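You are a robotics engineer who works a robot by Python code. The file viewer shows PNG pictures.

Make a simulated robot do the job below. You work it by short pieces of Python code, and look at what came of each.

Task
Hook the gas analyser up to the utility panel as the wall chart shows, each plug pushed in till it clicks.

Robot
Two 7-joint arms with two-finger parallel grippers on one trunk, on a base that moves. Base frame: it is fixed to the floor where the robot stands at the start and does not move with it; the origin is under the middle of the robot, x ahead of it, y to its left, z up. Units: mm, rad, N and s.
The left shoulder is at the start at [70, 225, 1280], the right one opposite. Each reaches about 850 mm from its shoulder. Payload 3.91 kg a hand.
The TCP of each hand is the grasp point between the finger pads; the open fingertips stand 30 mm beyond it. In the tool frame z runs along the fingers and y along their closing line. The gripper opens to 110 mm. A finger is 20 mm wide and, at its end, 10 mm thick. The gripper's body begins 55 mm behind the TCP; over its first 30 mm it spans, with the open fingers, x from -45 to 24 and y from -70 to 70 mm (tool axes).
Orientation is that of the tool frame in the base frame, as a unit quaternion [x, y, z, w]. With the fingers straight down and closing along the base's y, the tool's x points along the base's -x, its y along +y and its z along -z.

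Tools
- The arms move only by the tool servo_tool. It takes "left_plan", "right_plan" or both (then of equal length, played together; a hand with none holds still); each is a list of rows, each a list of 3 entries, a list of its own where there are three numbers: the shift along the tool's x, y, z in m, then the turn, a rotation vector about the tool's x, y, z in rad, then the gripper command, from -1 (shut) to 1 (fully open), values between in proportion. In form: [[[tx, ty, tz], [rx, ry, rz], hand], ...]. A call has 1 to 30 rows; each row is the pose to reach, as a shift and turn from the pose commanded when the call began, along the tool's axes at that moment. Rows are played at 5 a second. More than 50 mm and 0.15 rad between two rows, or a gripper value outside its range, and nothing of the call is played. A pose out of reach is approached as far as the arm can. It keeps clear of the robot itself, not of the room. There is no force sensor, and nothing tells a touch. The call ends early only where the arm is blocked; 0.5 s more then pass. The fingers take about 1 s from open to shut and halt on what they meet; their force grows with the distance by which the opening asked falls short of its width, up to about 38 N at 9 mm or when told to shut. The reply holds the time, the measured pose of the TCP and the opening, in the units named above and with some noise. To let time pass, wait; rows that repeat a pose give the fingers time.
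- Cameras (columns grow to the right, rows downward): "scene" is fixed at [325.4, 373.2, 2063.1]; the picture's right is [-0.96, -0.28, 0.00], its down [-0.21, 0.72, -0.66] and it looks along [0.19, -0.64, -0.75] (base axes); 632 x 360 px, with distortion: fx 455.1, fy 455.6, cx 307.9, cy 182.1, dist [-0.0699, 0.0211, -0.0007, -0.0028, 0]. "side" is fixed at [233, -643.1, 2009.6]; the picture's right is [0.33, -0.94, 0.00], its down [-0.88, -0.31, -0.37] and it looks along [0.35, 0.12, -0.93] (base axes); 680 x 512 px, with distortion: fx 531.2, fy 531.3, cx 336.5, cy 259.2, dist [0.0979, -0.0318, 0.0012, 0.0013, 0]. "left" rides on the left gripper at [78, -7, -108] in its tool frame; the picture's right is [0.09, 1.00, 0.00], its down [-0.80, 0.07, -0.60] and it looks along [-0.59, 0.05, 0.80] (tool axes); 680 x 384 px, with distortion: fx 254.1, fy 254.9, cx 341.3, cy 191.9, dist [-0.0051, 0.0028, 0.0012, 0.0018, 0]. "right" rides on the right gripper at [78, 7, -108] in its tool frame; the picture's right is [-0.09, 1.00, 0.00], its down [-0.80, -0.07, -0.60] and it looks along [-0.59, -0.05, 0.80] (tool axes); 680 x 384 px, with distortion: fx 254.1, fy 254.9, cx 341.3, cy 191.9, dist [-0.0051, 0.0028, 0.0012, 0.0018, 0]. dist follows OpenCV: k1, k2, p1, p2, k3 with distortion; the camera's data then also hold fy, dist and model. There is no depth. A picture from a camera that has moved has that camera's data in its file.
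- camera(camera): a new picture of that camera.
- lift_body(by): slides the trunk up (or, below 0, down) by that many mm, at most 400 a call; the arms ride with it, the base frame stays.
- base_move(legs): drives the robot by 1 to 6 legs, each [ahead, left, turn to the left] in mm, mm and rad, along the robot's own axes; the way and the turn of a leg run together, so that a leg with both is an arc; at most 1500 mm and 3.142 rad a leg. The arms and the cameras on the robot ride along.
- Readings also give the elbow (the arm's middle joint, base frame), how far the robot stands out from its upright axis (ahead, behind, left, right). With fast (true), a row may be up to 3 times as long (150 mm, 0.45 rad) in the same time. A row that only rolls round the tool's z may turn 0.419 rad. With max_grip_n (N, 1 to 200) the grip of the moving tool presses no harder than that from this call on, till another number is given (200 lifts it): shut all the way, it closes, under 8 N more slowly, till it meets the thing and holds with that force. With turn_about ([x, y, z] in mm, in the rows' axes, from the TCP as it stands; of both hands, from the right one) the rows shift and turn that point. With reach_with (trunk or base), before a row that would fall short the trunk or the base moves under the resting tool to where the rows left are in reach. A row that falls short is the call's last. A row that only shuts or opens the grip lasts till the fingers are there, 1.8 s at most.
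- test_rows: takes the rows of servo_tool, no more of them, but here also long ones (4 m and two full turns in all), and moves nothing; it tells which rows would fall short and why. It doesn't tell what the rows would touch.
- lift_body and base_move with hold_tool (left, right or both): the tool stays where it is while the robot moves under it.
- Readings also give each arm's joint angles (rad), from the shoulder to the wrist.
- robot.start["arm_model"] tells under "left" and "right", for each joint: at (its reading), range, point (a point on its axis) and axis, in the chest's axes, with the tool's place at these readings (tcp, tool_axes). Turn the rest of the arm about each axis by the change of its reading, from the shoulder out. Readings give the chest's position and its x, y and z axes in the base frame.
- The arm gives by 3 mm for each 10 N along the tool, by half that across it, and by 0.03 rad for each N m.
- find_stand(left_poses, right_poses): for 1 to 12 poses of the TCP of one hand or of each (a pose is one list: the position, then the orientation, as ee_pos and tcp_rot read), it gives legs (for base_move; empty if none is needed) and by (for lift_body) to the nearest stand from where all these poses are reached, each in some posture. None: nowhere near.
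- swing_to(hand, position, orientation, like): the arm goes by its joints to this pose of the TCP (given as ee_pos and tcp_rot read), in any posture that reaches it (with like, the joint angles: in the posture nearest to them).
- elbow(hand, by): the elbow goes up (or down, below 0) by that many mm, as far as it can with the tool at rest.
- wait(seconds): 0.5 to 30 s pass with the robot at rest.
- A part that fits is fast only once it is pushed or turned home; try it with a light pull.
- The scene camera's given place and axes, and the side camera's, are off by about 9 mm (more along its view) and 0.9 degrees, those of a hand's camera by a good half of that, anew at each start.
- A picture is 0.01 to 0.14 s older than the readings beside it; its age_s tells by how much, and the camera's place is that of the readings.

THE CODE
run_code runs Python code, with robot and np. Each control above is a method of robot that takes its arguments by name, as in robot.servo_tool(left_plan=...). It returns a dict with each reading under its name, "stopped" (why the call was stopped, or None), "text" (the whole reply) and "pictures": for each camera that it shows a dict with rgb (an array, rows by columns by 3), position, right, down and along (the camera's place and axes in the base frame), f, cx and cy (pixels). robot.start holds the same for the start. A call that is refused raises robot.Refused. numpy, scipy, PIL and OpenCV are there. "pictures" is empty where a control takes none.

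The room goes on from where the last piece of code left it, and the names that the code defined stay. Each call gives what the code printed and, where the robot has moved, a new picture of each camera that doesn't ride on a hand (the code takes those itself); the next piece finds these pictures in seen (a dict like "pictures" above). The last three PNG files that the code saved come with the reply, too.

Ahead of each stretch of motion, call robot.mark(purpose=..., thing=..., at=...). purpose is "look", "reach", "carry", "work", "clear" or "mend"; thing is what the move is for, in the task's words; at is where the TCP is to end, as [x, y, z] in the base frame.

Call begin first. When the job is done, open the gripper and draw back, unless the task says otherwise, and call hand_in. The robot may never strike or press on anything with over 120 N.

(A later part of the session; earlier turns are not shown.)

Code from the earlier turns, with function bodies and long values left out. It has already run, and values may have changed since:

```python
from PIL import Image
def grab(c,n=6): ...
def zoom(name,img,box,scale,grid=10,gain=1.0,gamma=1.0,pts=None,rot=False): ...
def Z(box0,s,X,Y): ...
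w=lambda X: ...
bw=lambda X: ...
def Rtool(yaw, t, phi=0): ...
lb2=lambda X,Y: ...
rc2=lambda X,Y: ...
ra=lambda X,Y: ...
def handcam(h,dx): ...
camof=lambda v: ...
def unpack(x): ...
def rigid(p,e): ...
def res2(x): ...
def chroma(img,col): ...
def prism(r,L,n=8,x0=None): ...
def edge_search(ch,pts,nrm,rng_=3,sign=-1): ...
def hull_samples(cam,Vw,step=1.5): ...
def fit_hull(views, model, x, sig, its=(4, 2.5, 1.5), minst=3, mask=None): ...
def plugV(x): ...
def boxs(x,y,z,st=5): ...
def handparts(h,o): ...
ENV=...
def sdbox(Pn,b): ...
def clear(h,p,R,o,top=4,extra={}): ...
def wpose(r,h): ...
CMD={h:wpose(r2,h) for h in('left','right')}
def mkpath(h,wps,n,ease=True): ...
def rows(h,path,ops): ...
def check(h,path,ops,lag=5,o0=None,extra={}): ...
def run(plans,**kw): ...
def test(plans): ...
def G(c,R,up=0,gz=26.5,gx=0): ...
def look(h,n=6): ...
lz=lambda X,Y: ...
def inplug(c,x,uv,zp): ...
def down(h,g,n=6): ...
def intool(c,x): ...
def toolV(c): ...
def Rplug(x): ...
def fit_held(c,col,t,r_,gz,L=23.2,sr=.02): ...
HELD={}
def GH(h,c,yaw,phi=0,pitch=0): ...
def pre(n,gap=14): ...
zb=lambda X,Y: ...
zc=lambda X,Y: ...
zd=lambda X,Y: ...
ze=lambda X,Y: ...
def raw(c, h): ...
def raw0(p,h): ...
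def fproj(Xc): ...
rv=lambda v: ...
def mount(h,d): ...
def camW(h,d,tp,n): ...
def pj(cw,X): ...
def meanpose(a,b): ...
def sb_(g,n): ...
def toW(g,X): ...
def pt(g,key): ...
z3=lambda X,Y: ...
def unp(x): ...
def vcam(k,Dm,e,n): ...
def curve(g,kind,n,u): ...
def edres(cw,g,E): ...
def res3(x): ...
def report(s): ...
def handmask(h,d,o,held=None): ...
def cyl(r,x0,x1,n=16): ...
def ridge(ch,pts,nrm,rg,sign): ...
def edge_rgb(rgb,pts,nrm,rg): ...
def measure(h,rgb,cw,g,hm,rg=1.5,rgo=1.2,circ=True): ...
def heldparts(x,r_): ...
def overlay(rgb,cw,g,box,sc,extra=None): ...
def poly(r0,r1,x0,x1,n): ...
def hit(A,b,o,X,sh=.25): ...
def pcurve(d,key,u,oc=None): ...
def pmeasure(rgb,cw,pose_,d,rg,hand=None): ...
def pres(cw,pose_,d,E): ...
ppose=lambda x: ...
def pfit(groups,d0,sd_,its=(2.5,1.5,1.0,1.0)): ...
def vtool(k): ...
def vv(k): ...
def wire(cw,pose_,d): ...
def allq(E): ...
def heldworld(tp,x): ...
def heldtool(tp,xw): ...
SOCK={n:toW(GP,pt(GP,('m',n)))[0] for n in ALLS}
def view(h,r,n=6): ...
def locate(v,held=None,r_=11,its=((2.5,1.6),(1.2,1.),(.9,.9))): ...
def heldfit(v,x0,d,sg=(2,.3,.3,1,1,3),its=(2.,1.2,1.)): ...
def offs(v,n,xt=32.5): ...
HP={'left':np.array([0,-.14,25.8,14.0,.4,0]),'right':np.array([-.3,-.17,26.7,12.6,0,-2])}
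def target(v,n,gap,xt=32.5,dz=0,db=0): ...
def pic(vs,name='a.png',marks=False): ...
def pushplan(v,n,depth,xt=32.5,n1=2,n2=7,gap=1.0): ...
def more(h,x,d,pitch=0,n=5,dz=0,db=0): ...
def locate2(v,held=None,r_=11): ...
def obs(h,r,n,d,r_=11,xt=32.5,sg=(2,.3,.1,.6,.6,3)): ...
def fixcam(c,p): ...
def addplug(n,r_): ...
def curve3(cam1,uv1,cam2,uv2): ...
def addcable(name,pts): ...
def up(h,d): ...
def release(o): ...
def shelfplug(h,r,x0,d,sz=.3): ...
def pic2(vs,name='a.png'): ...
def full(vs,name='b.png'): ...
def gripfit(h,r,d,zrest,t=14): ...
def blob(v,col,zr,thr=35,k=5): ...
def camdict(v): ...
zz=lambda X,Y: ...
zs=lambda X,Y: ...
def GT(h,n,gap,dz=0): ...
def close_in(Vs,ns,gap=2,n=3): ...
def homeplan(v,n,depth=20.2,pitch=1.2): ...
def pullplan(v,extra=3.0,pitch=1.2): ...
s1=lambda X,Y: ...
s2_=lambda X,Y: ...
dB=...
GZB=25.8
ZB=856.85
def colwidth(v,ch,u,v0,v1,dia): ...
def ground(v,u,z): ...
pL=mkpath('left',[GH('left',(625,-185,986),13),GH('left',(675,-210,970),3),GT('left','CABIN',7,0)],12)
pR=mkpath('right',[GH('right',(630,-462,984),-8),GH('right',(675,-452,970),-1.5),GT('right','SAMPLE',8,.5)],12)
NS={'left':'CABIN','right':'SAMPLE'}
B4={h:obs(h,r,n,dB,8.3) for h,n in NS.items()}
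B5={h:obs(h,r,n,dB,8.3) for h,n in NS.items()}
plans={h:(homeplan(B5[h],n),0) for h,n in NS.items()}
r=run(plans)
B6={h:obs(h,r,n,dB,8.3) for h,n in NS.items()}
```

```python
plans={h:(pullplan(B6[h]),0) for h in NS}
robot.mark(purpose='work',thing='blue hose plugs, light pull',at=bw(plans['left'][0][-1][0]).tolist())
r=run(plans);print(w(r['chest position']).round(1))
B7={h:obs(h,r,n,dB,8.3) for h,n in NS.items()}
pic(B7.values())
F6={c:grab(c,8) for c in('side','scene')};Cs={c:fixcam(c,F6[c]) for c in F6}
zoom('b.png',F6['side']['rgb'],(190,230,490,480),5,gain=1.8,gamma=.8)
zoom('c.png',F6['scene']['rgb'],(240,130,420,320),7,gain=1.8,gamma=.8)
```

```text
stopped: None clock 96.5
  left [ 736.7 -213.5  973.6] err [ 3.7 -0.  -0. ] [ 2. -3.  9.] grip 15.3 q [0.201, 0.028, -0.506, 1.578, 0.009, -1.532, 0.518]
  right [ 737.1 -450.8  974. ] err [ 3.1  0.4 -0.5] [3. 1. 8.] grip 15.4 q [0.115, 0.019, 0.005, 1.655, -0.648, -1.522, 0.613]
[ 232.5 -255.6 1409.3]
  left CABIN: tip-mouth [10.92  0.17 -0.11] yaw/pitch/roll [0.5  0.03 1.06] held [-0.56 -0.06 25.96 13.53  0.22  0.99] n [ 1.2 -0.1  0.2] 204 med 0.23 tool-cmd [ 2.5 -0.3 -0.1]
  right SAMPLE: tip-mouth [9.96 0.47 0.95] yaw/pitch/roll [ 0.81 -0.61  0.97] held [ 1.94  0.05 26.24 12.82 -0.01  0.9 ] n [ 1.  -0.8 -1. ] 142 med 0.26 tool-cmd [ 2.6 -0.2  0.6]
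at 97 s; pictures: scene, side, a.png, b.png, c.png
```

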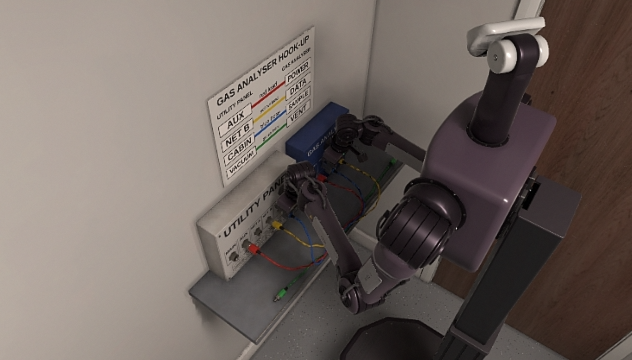

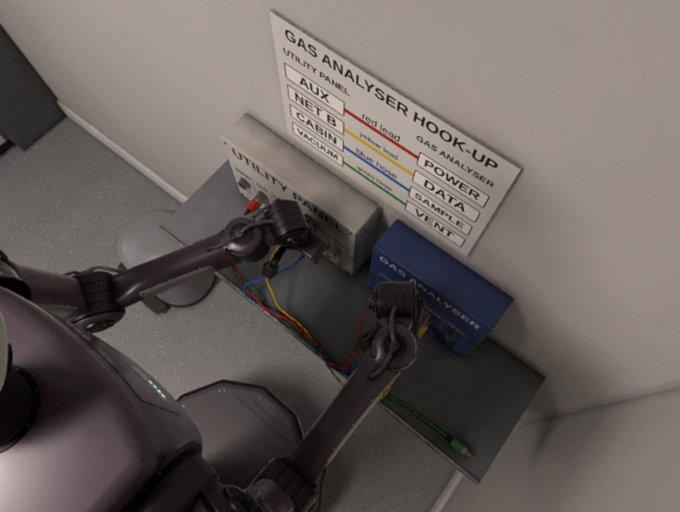

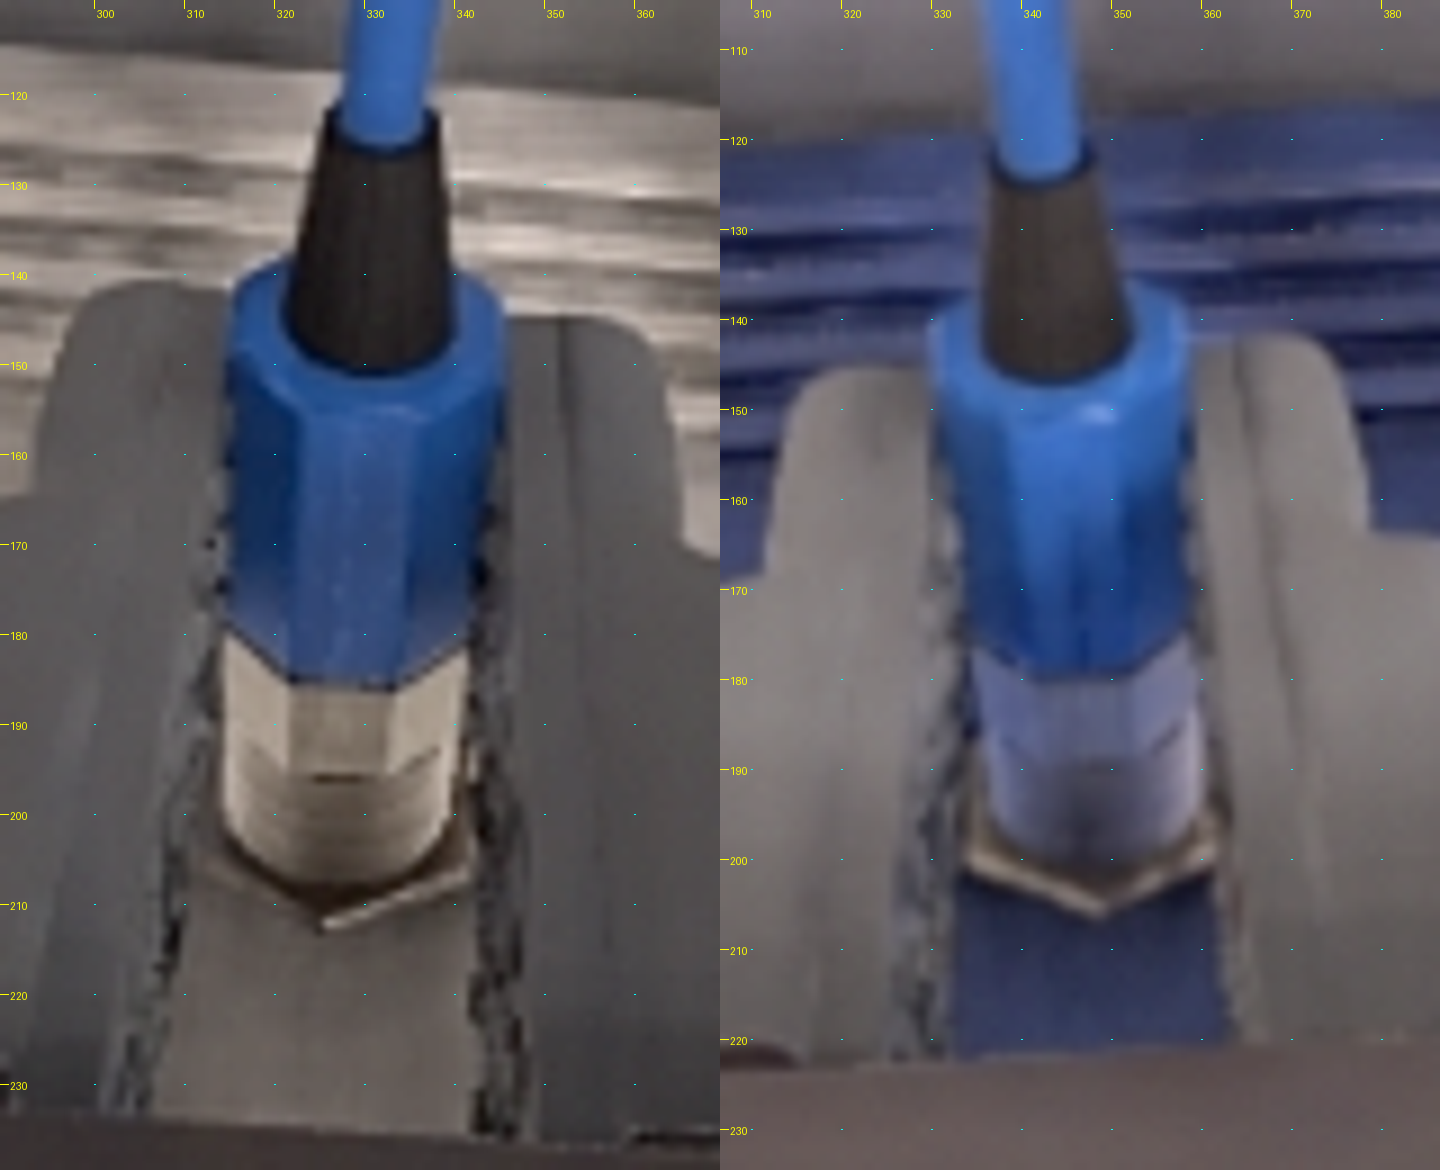

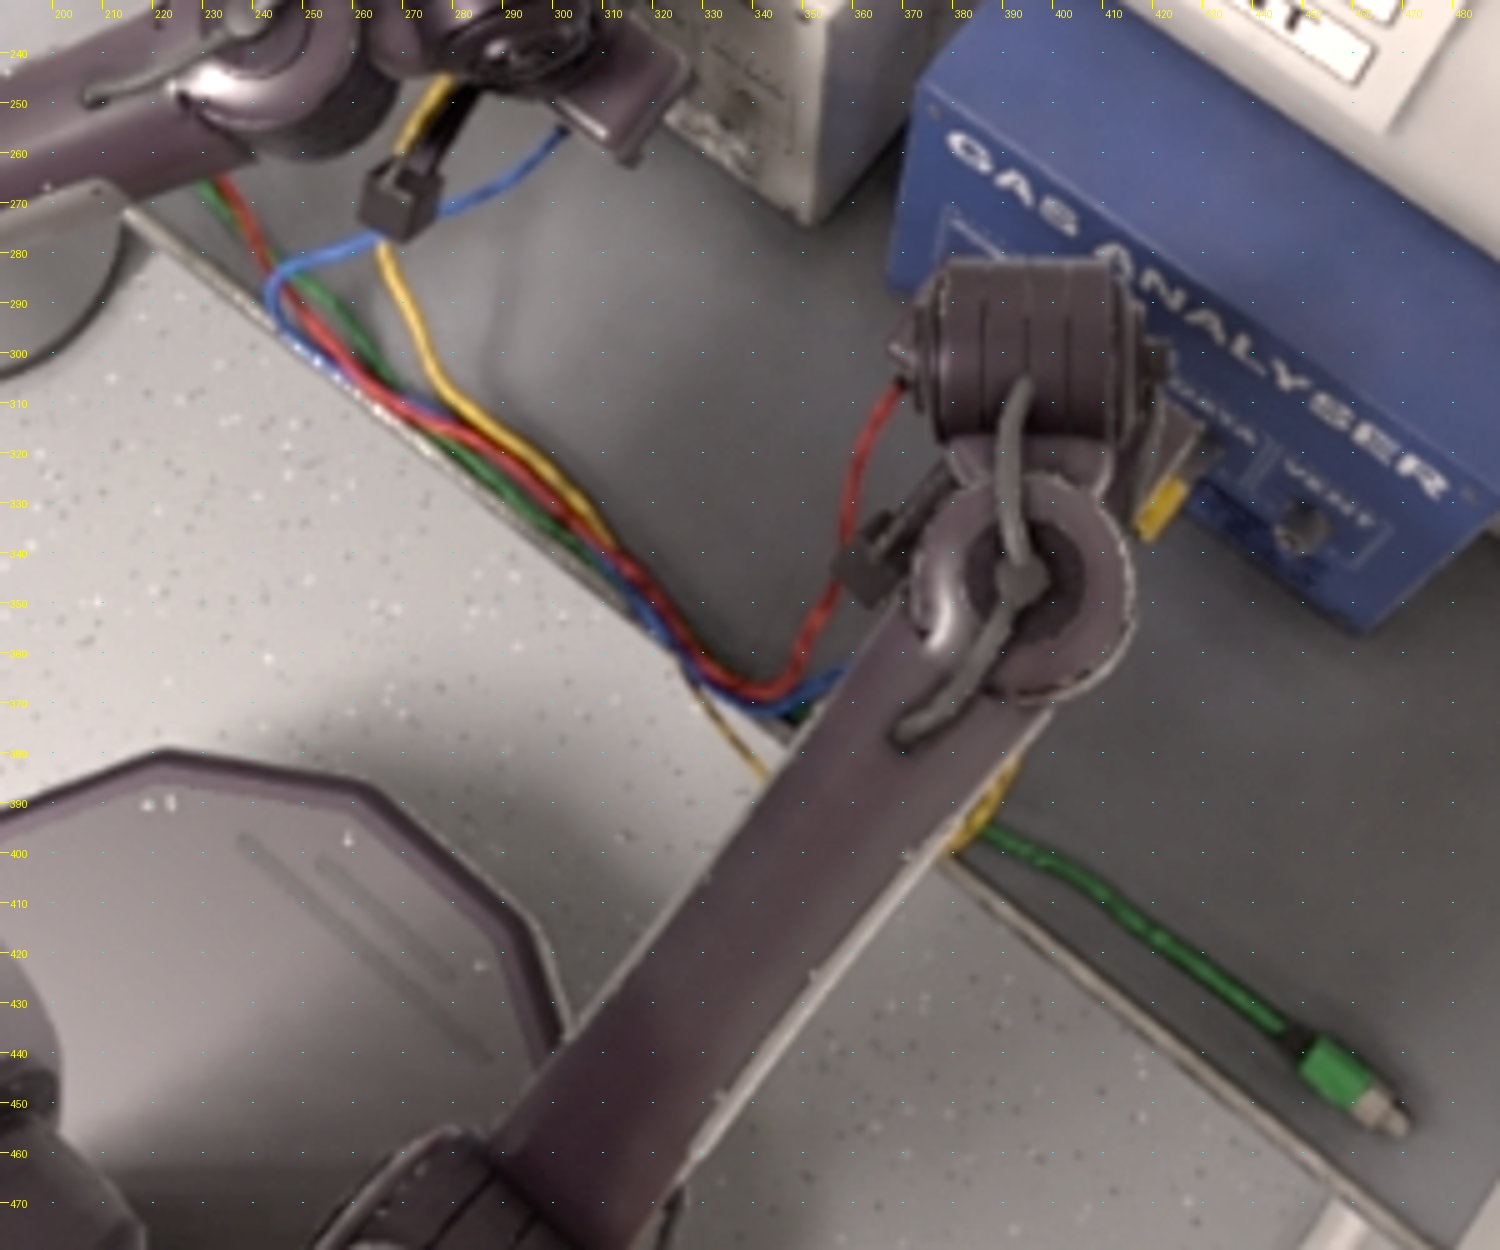

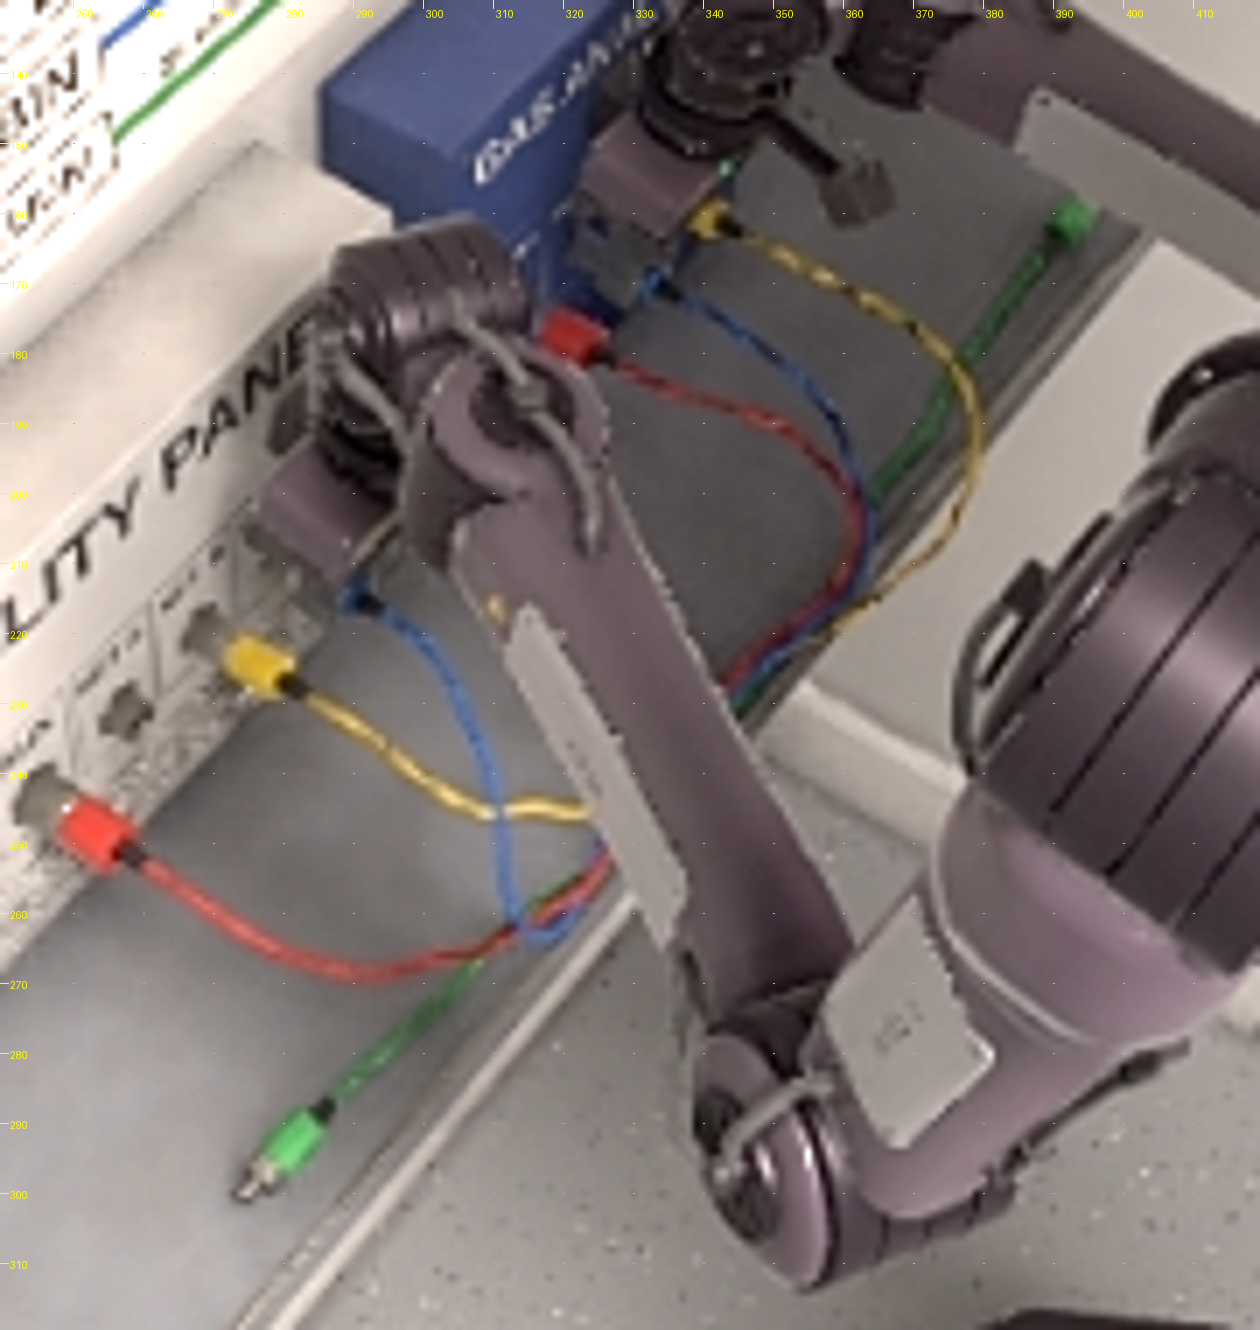

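```python
addplug('CABIN',8.3);addplug('SAMPLE',8.3)
for k in [k for k in ENV if k.startswith('cab')]: del ENV[k]
s5=lambda X,Y:Z((160,190),4.5,X,Y);s6=lambda X,Y:Z((190,230),5,X,Y);c6=lambda X,Y:Z((240,130),7,X,Y)
redsc=[c6(*q) for q in[(135,857),(200,903),(260,945),(330,970),(400,972),(470,955),(530,922),(600,868)]]
rl=curve3(Cs['side'],[s5(*q) for q in[(383,112),(360,143),(340,180),(325,225),(322,290)]]+[s6(225,183),s6(265,250)],Cs['scene'],redsc);print(rl.round(0))
bl=curve3(Cs['side'],[s6(*q) for q in[(560,135),(520,172),(460,203),(350,248),(290,272),(272,305)]],Cs['scene'],[c6(*q) for q in[(375,605),(430,645),(475,720),(498,800),(507,890),(530,935),(570,922)]]);print(bl.round(0))
addcable('cabRL',rl);addcable('cabBL',bl)
addcable('cabYL',[(713,-160,950),(686,-162,946),(660,-168,933),(638,-180,910),(622,-205,885)]);addcable('cabYR',[(716,-506,948),(690,-508,944),(660,-514,930),(630,-520,910),(600,-520,885),(585,-500,865)])
for yaw,t,phi,gx in[(90,14,0,0),(90,11,-3,2),(93,11,-4,2),(92,10,-4,1.5)]:
    R=Rtool(yaw,t,phi);print(yaw,t,phi,clear('left',*G((621.5,-20.8,ZB),R,0,26,gx),23,3))
R=Rtool(-90,14);print(clear('right',*G((620.4,-694,ZB),R,0,GZB),24,3))
```

```text
[[ 715.  -52.  949.]
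 [ 696.  -53.  945.]
 [ 677.  -55.  938.]
 [ 657.  -61.  927.]
 [ 633.  -78.  913.]
 [ 619.  -98.  899.]
 [ 609. -127.  882.]]
[[ 715. -215.  949.]
 [ 692. -212.  949.]
 [ 666. -201.  947.]
 [ 624. -173.  933.]
 [ 604. -152.  909.]
 [ 590. -149.  890.]]
90 14 0 [(-1.7, 'body', 'cabRL10'), (-0.6, 'body', 'cabRL9'), (-0.5, 'body', 'cabRL7')]
90 11 -3 [(-1.6, 'body', 'cabRL8'), (-1.4, 'body', 'cabRL7'), (-0.7, 'body', 'cabRL9')]
93 11 -4 [(-2.0, 'body', 'cabRL7'), (-0.7, 'body', 'cabRL8'), (1.3, 'body', 'cabRL9')]
92 10 -4 [(-1.3, 'body', 'cabRL7'), (-0.3, 'body', 'cabRL8'), (1.3, 'fing', 'shelf')]
[(1.8, 'fing', 'shelf'), (54.5, 'cam', 'cabYR8'), (55.0, 'cam', 'cabYR7')]
at 97 s; pictures: none, as the robot has not moved
```

```python
keep=dict(ENV);out=[]
for k in list(ENV):
    if not(k.startswith('cabRL') or k in('shelf','panel')): del ENV[k]
for yaw in(90,94,97):
  for t in(9,11):
    for phi in(0,-4,-7):
      for gx in(0,2,3.5):
        R=Rtool(yaw,t,phi);gz=25.4+abs(phi)*.25;cl=clear('left',*G((621.5,-20.8,ZB),R,0,gz,gx),23,60)
        cc=min(c for c,a,b in cl if b.startswith('cab'));sh=min(c for c,a,b in cl if b=='shelf')
        R=Rtool(0,t);ins=min(c for c,a,b in clear('left',*G(SOCK['VAC']-[21.3,0,0],R,0,gz,gx),16,60) if b=='panel')
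        out.append((cc,sh,ins,yaw,t,phi,gx,gz))
ENV.clear();ENV.update(keep)
for o in sorted(out,reverse=True)[:22]: print(o)
```

```text
(5.2, 1.8, 1.5, 97, 9, -7, 3.5, 27.15)
(4.6, 2.2, 1.4, 97, 9, -4, 3.5, 26.4)
(3.8, 1.6, 3.0, 97, 9, -7, 2, 27.15)
(3.6, 2.7, 1.2, 97, 9, 0, 3.5, 25.4)
(3.5, 1.8, 1.5, 94, 9, -7, 3.5, 27.15)
(3.4, 2.0, 2.9, 97, 9, -4, 2, 26.4)
(2.5, 2.2, 1.4, 94, 9, -4, 3.5, 26.4)
(2.3, 1.6, 5.1, 97, 11, -7, 3.5, 27.15)
(2.3, 1.6, 3.0, 94, 9, -7, 2, 27.15)
(2.2, 1.8, 1.5, 90, 9, -7, 3.5, 27.15)
(2.1, 2.5, 2.7, 97, 9, 0, 2, 25.4)
(2.0, 2.0, 5.0, 97, 11, -4, 3.5, 26.4)
(1.8, 1.3, 5.0, 97, 9, -7, 0, 27.15)
(1.6, 1.6, 5.1, 94, 11, -7, 3.5, 27.15)
(1.5, 1.6, 3.0, 90, 9, -7, 2, 27.15)
(1.4, 1.6, 4.8, 97, 9, -4, 0, 26.4)
(1.3, 2.0, 2.9, 94, 9, -4, 2, 26.4)
(1.3, 1.3, 5.0, 94, 9, -7, 0, 27.15)
(1.2, 1.3, 5.0, 90, 9, -7, 0, 27.15)
(0.9, 2.7, 1.2, 94, 9, 0, 3.5, 25.4)
(0.9, 1.3, 6.6, 97, 11, -7, 2, 27.15)
(0.7, 2.5, 4.8, 97, 11, 0, 3.5, 25.4)
at 97 s; pictures: none, as the robot has not moved
```

```python
RG={'left':Rtool(93,12,-3),'right':Rtool(-90,14)}
pL=mkpath('left',[up('left',34),G((690,-150,996),Rtool(22,14)),G((640,-40,980),Rtool(68,12,-2)),G((620,-22,920),Rtool(92,12,-3)),G((621.5,-19.5,ZB),RG['left'],20,26,1)],22)
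pR=mkpath('right',[up('right',34),G((695,-520,994),Rtool(-25,14)),G((645,-640,965),Rtool(-75,14)),G((622,-682,912),Rtool(-90,14)),G((620.4,-694,ZB),RG['right'],20,GZB)],22)
plans={'left':(pL,[28]*11+[24]*11),'right':(pR,[28]*11+[24]*11)}
for h in plans: check(h,*plans[h],o0=28,lag=2)
test(plans)
release.thing='blue hose plugs';r=release(28)
robot.mark(purpose='reach',thing='green hose plugs',at=bw(pL[-1][0]).tolist())
r=run(plans)
G1={'left':shelfplug('left',r,[621.5,-21,ZB,90,0,0],dB,.1),'right':shelfplug('right',r,[620.4,-694,ZB,-90,0,0],dB,.1)}
pic2(G1.values());full(G1.values())
F7={c:grab(c,8) for c in('side','scene')};Cs={c:fixcam(c,F7[c]) for c in F7}
zoom('c.png',F7['side']['rgb'],(180,190,480,460),5,gain=1.8,gamma=.8)
```

```text
left step 22.6 0.135 ['5.5:f/plugCABIN', '8.0:f/plugCABIN', '21.4:f/plugCABIN', '28.6:f/plugCABIN', '34.4:f/cabBL1', '39.4:f/cabYL2', '40.3:f/cabYL2', '40.3:f/cabYL2', '43.8:f/cabYL3', '53.6:f/cabYL3', '52.1:f/cabRL6', '45.1:f/cabRL4', '41.1:f/cabRL4', '39.5:f/cabRL7', '36.0:f/cabRL7', '30.1:f/cabRL8', '27.3:f/cabRL10', '27.9:f/cabRL10', '23.6:f/cabRL10', '20.6:f/cabRL10', '12.7:b/cabRL6', '9.3:b/cabRL6']
right step 23.1 0.132 ['5.5:f/plugSAMPLE', '8.6:f/plugSAMPLE', '21.8:f/plugSAMPLE', '27.5:f/plugSAMPLE', '32.0:f/bootSAMPLE', '37.1:f/plugDATA', '37.7:f/plugDATA', '38.7:f/bootDATA', '40.7:f/cabYR2', '46.8:f/cabYR3', '57.0:f/cabYR3', '63.0:b/ana', '66.2:b/ana', '70.2:b/ana', '77.8:b/ana', '87.6:b/ana', '87.6:f/shelf', '68.8:f/shelf', '50.5:f/shelf', '34.9:f/shelf', '24.6:f/shelf', '21.2:f/shelf']
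every row is in reach
stopped: None clock 97.8
  left [ 732.5 -213.9  974.8] err [-0.5 -0.4  1.2] [ 0. -2.  8.] grip 28.3 q [0.199, 0.028, -0.508, 1.581, 0.009, -1.534, 0.52]
  right [ 736.1 -452.3  976.2] err [ 2.1 -1.1  1.7] [4. 3. 8.] grip 27.8 q [0.113, 0.016, 0.009, 1.656, -0.649, -1.525, 0.611]
stopped: None clock 102.7
  left [619.4 -29.7 901.6] err [-0.2 -1.5 -0.4] [1. 1. 2.] grip 24.2 q [-0.127, 0.29, -0.428, 1.749, 0.635, -1.569, 1.477]
  right [ 622.7 -684.2  901.6] err [ 2.3 -1.3  0.3] [ 6. -2.  4.] grip 23.9 q [-0.129, 0.218, 0.257, 1.618, -0.131, -1.48, 1.454]
  left plug [621.92 -22.39 856.84  87.22  -0.12  -1.24] in tool [ 1.7 -0.4 45.3 12.3 -5.9  1.7] med 0.21 153 n [ 0.4 -0.1  0. ] 16 tool-cmd [ 0.1 -2.1 -0.6]
  right plug [ 620.91 -694.21  856.89  -90.24   -0.69    1.33] in tool [ 0.3 -2.  45.9 13.  -0.5  1.2] med 0.15 163 n [0. 0. 0.] 0 tool-cmd [ 2.4 -0.7  0.3]
at 103 s; pictures: scene, side, a.png, b.png, c.png
```

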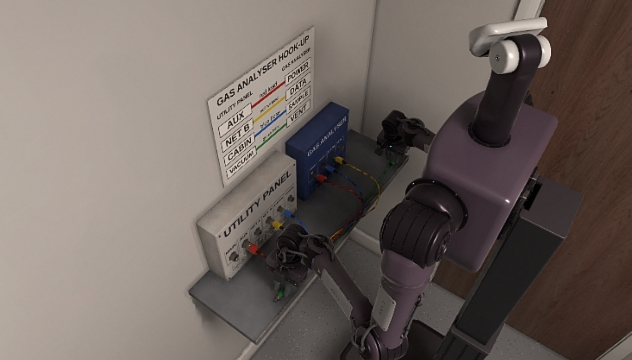

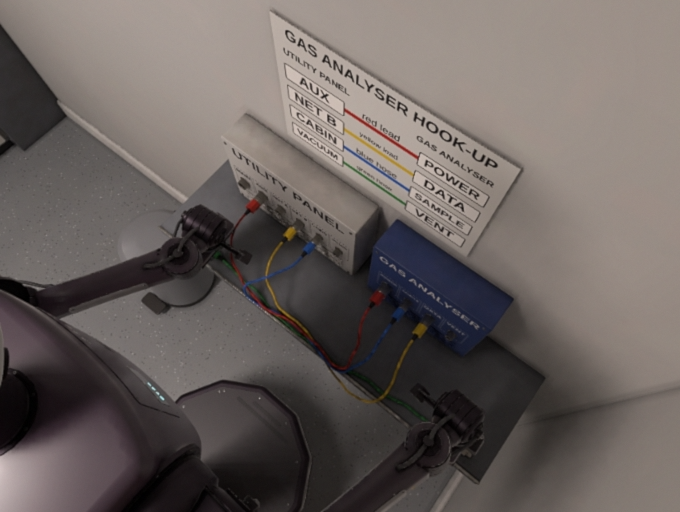

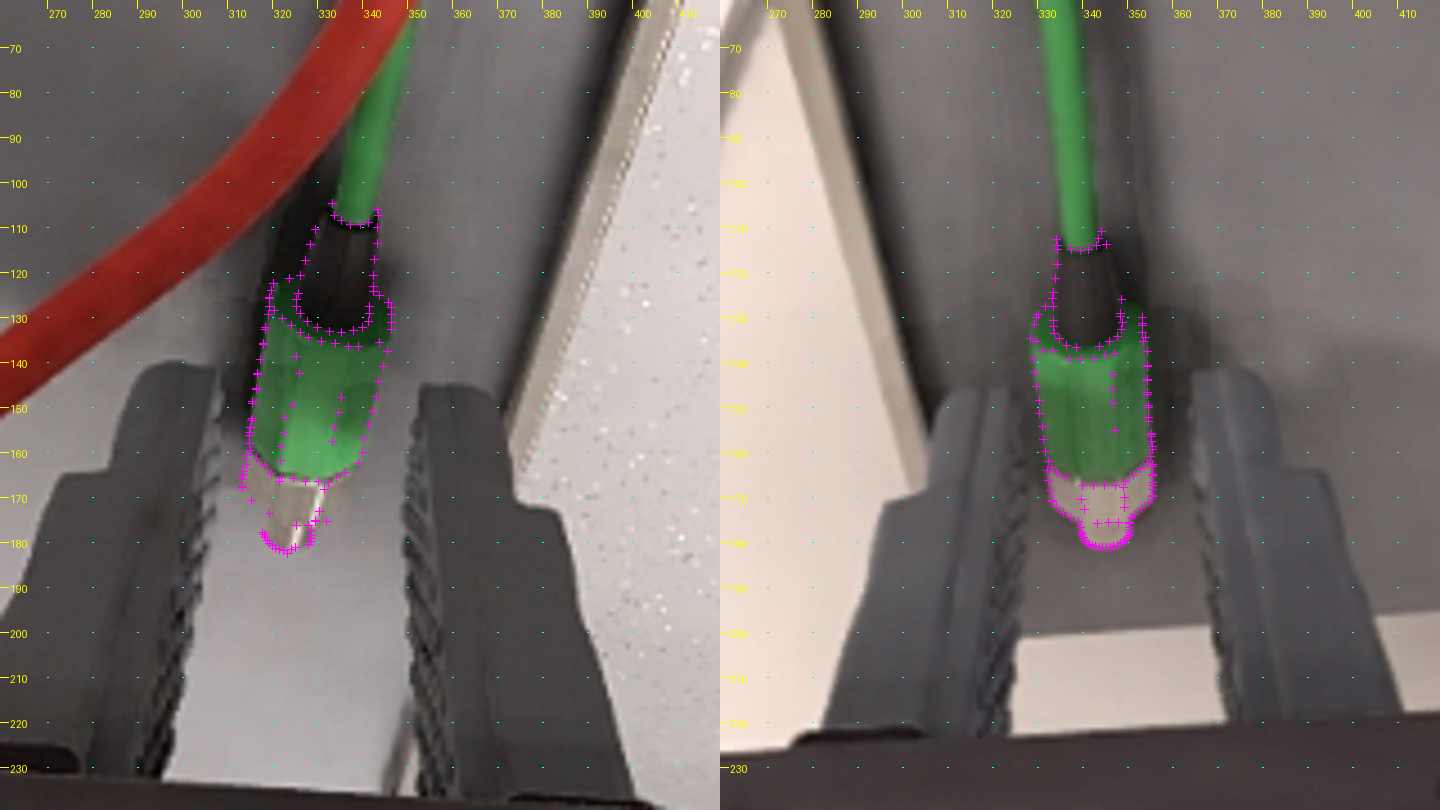

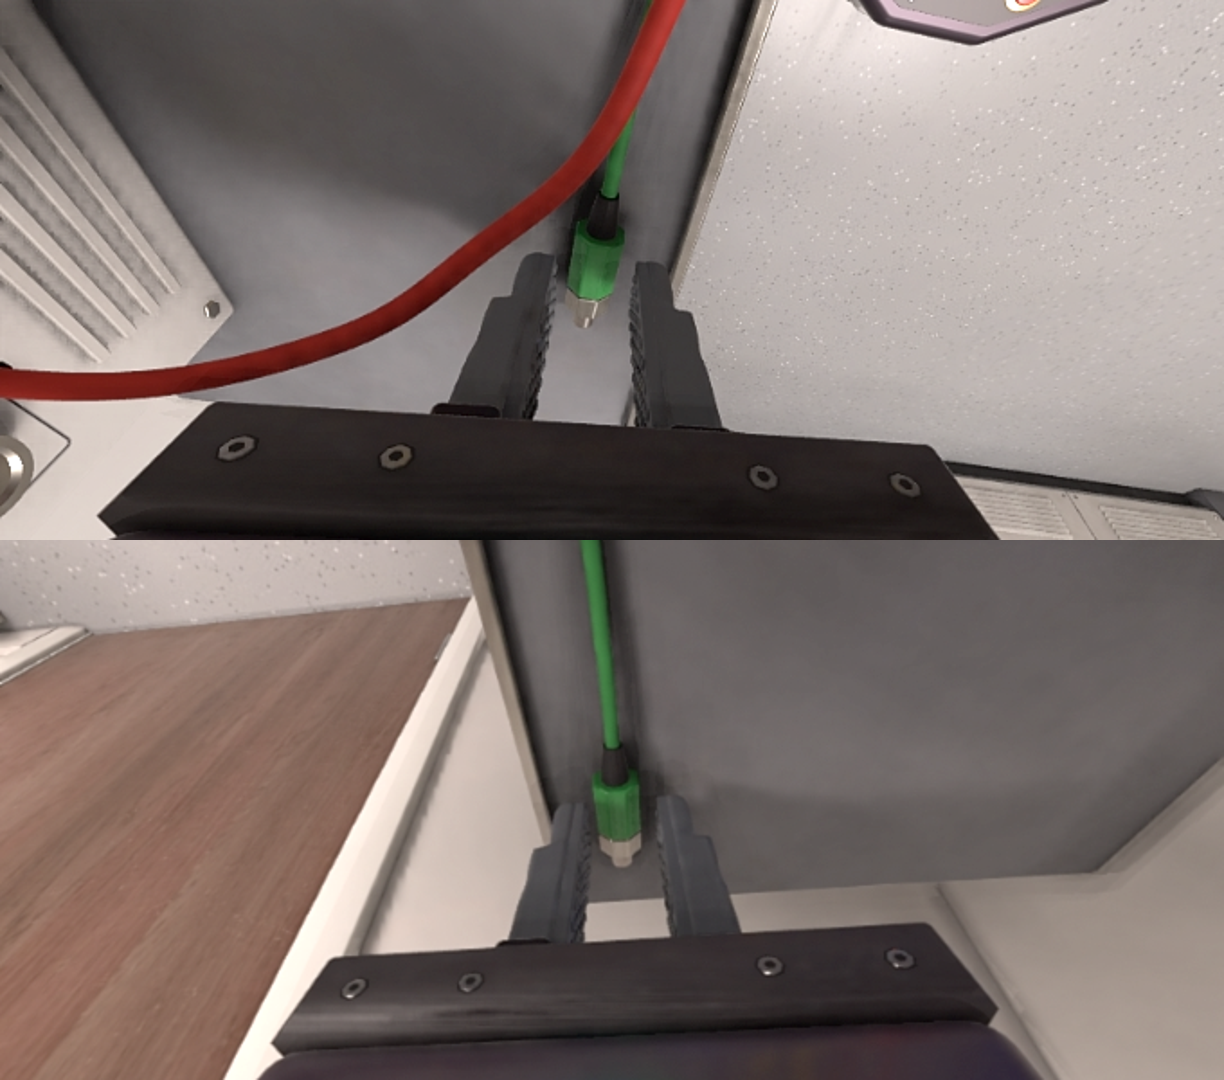

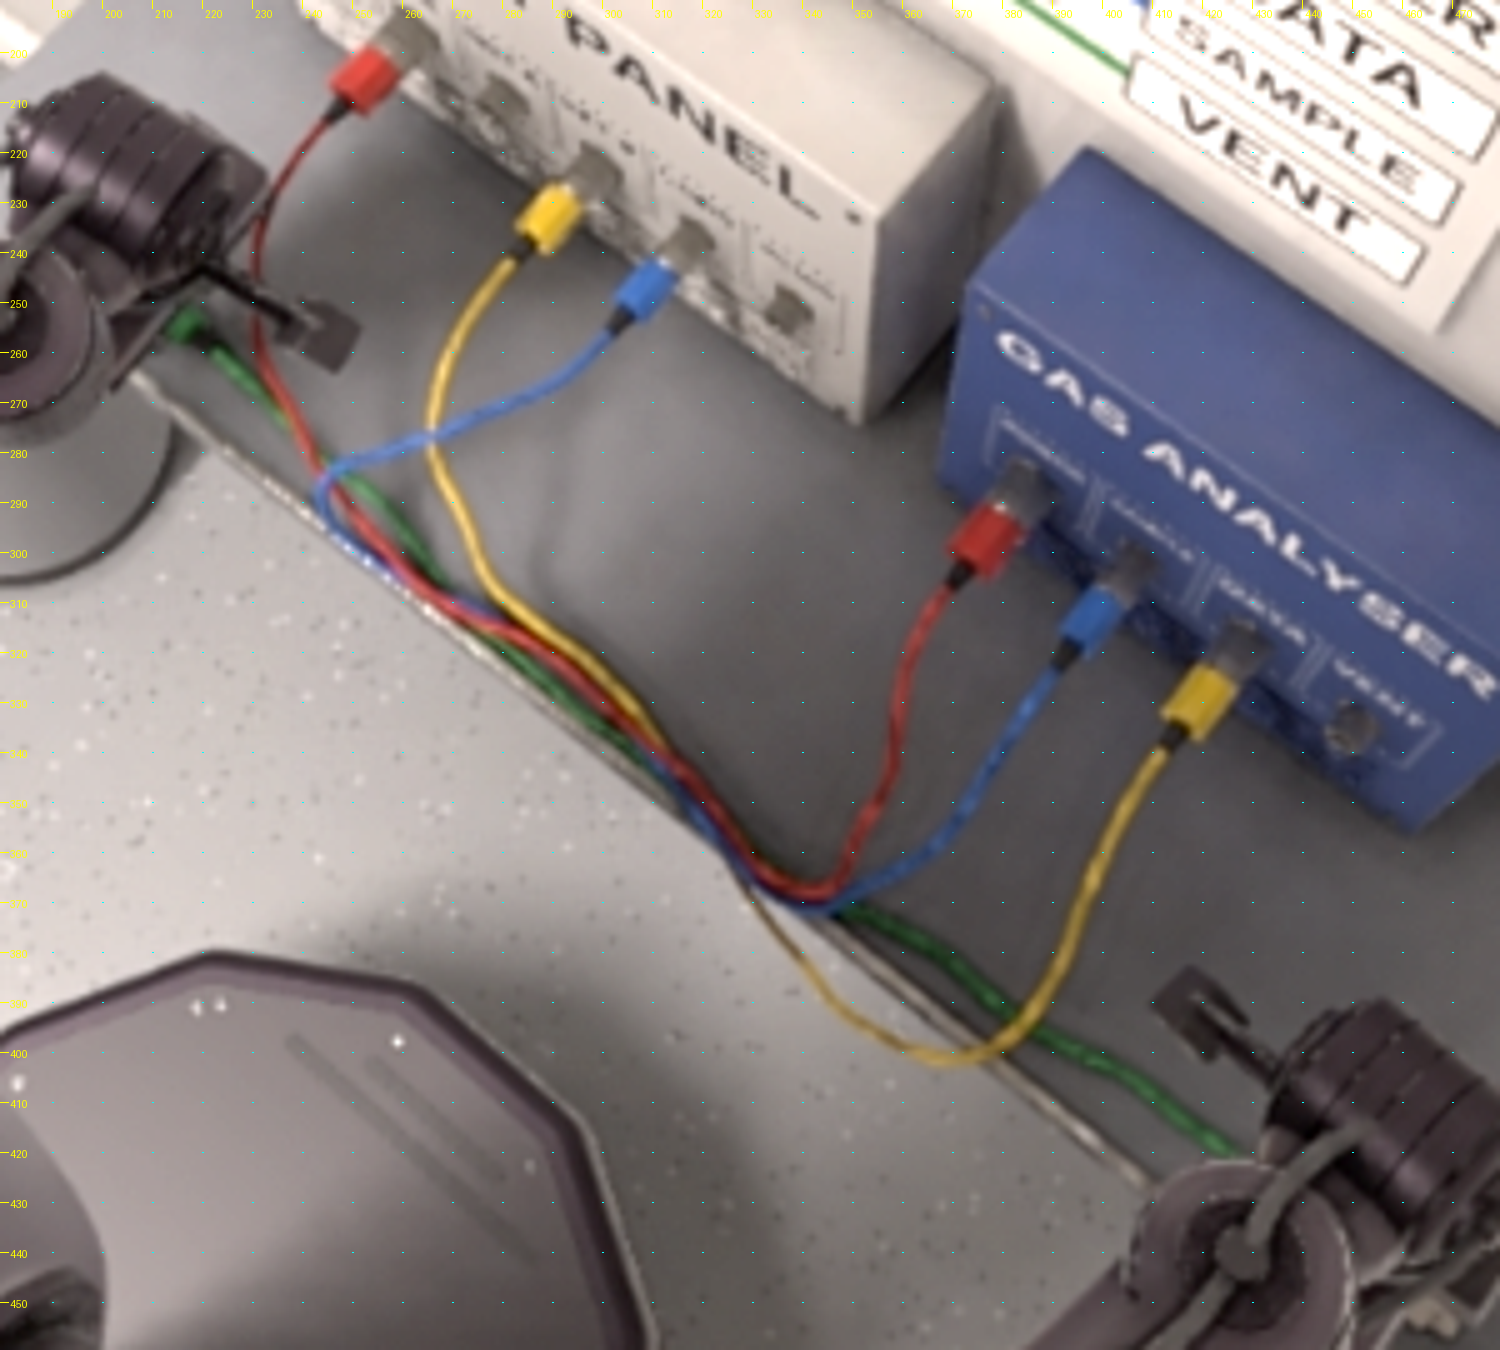

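```python
for h in G1: CMD[h]=G1[h]['tool']
pL=mkpath('left',[G(np.r_[G1['left']['x'][:2],ZB+.1],Rtool(91,12,-2),0,25.8,1.5)],5)
pR=mkpath('right',[G(np.r_[G1['right']['x'][:2]+[.5,0],ZB],Rtool(-90,13.5),0,25.6)],5)
plans={'left':(pL+pL[-1:],[24]*5+[0]),'right':(pR+pR[-1:],[24]*5+[0])}
for h in plans: check(h,*plans[h])
robot.mark(purpose='reach',thing='green hose plugs',at=bw(pL[-1][0]).tolist())
r=run(plans)
G2={'left':gripfit('left',r,dB,ZB,12),'right':gripfit('right',r,dB,ZB,13.5)};pic2(G2.values())
```

```text
left step 5.8 0.012 ['7.3:b/cabRL6', '2.7:b/cabRL6', '-1.7:b/cabRL7', '-1.9:b/cabRL8', '-2.0:b/cabRL7', '-2.0:b/cabRL7']
right step 6.1 0.002 ['19.5:f/shelf', '13.6:f/shelf', '7.7:f/shelf', '3.1:f/shelf', '1.6:f/shelf', '1.6:f/shelf']
stopped: None clock 104.6
  left [621.3 -25.5 881.6] err [ 0.2  0.8 -0.9] [-2.  3.  1.] grip 15.6 q [-0.129, 0.239, -0.377, 1.681, 0.595, -1.518, 1.421]
  right [ 621.7 -687.9  881.5] err [ 0.3  0.4 -0.2] [-3. -3. -5.] grip 15.6 q [-0.12, 0.229, 0.243, 1.55, -0.113, -1.426, 1.459]
  left plug [622.39 -22.09 856.85  91.27  -0.04   0.07] in tool [ 1.64 -0.11 25.62 11.88  0.27  1.89] med 0.21 117 n [0. 0. 0.] 0 tool-cmd [ 0.4  0.5 -0.2]
  right plug [ 621.7  -695.47  856.85  -90.19   -0.39   -0.35] in tool [-0.97 -0.18 26.49 13.31  0.03 -0.48] med 0.13 109 n [0. 0. 0.] 0 tool-cmd [ 0.4 -0.   0.6]
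at 105 s; pictures: scene, side, a.png
```

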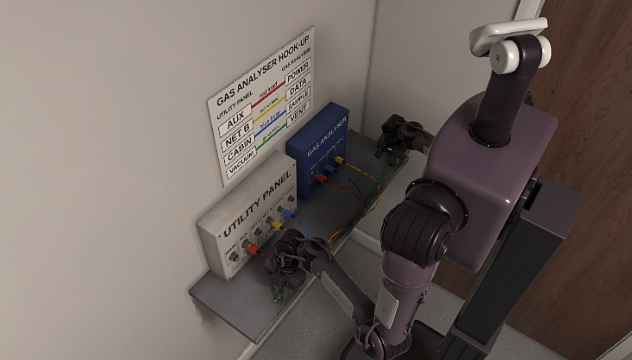

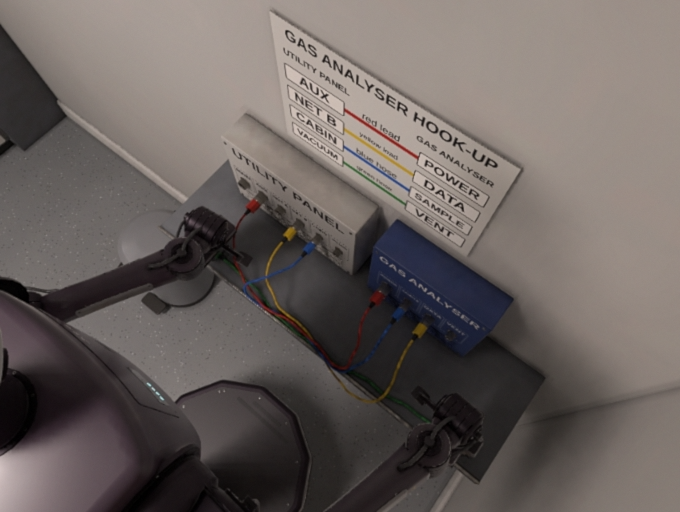

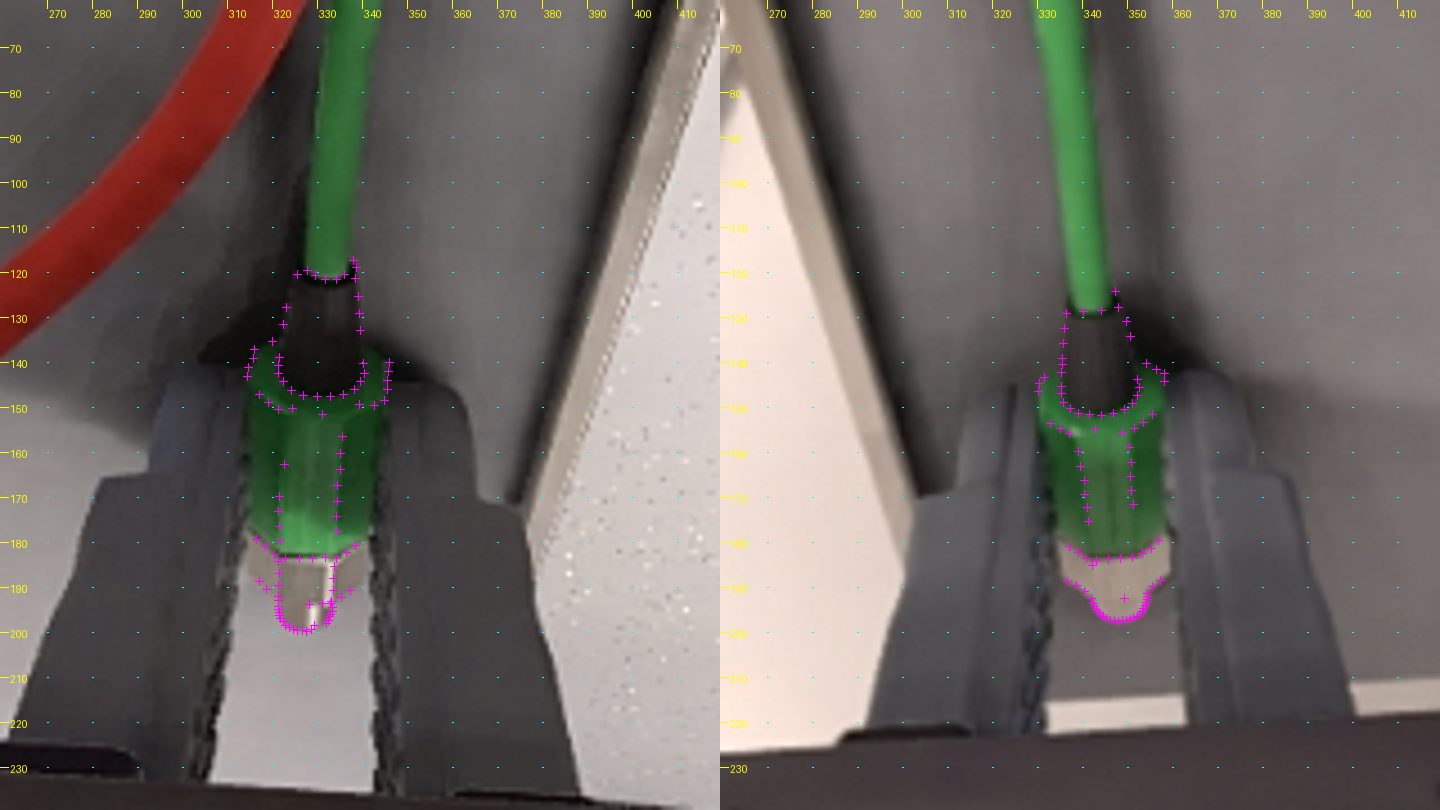

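```python
s=grab('side',4);Image.fromarray(s['rgb']).resize((1360,1024),Image.BICUBIC).save('a.png')
s2=grab('scene',4);Image.fromarray(s2['rgb']).resize((1264,720),Image.BICUBIC).save('b.png')
for h in G2: CMD[h]=G2[h]['tool']
pL=mkpath('left',[GH('left',(612,-22,872),91,-2),GH('left',(560,-26,885),90),GH('left',(505,-35,900),88)],10)
pR=mkpath('right',[GH('right',(611,-693,872),-90),GH('right',(560,-690,885),-90),GH('right',(505,-685,900),-88)],10)
check('left',pL,0);check('right',pR,0)
for a,b in zip(pL,pR):
    cl=a[0]+a[1]@HELD['left'][:3];cr=b[0]+b[1]@HELD['right'][:3];print(cl.round(0),cr.round(0),np.linalg.norm(cl-cr).round(0))
test({'left':(pL,0),'right':(pR,0)})
```

```text
left step 20.8 0.019 ['-2.3:b/cabRL7', '3.8:b/cabRL7', '15.4:b/cabRL8', '25.9:f/shelf', '31.5:f/shelf', '45.5:f/shelf', '60.9:f/shelf', '72.5:f/shelf', '79.7:f/shelf', '82.1:f/shelf']
right step 20.9 0.011 ['5.4:f/shelf', '14.2:f/shelf', '21.2:f/shelf', '25.8:f/shelf', '31.6:f/shelf', '45.5:f/shelf', '60.8:f/shelf', '72.4:f/shelf', '79.6:f/shelf', '81.9:f/shelf']
[621. -22. 860.] [ 620. -695.  860.] 673.0
[615. -22. 869.] [ 615. -694.  869.] 672.0
[603. -22. 876.] [ 602. -692.  876.] 670.0
[583. -24. 880.] [ 583. -691.  880.] 667.0
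[563. -26. 884.] [ 562. -690.  884.] 664.0
[544. -28. 889.] [ 544. -689.  889.] 661.0
[527. -31. 894.] [ 527. -687.  894.] 656.0
[515. -33. 897.] [ 515. -686.  897.] 653.0
[507. -34. 899.] [ 507. -685.  899.] 651.0
[505. -35. 900.] [ 505. -685.  900.] 650.0
every row is in reach
at 105 s; pictures: scene, side, a.png, b.png
```

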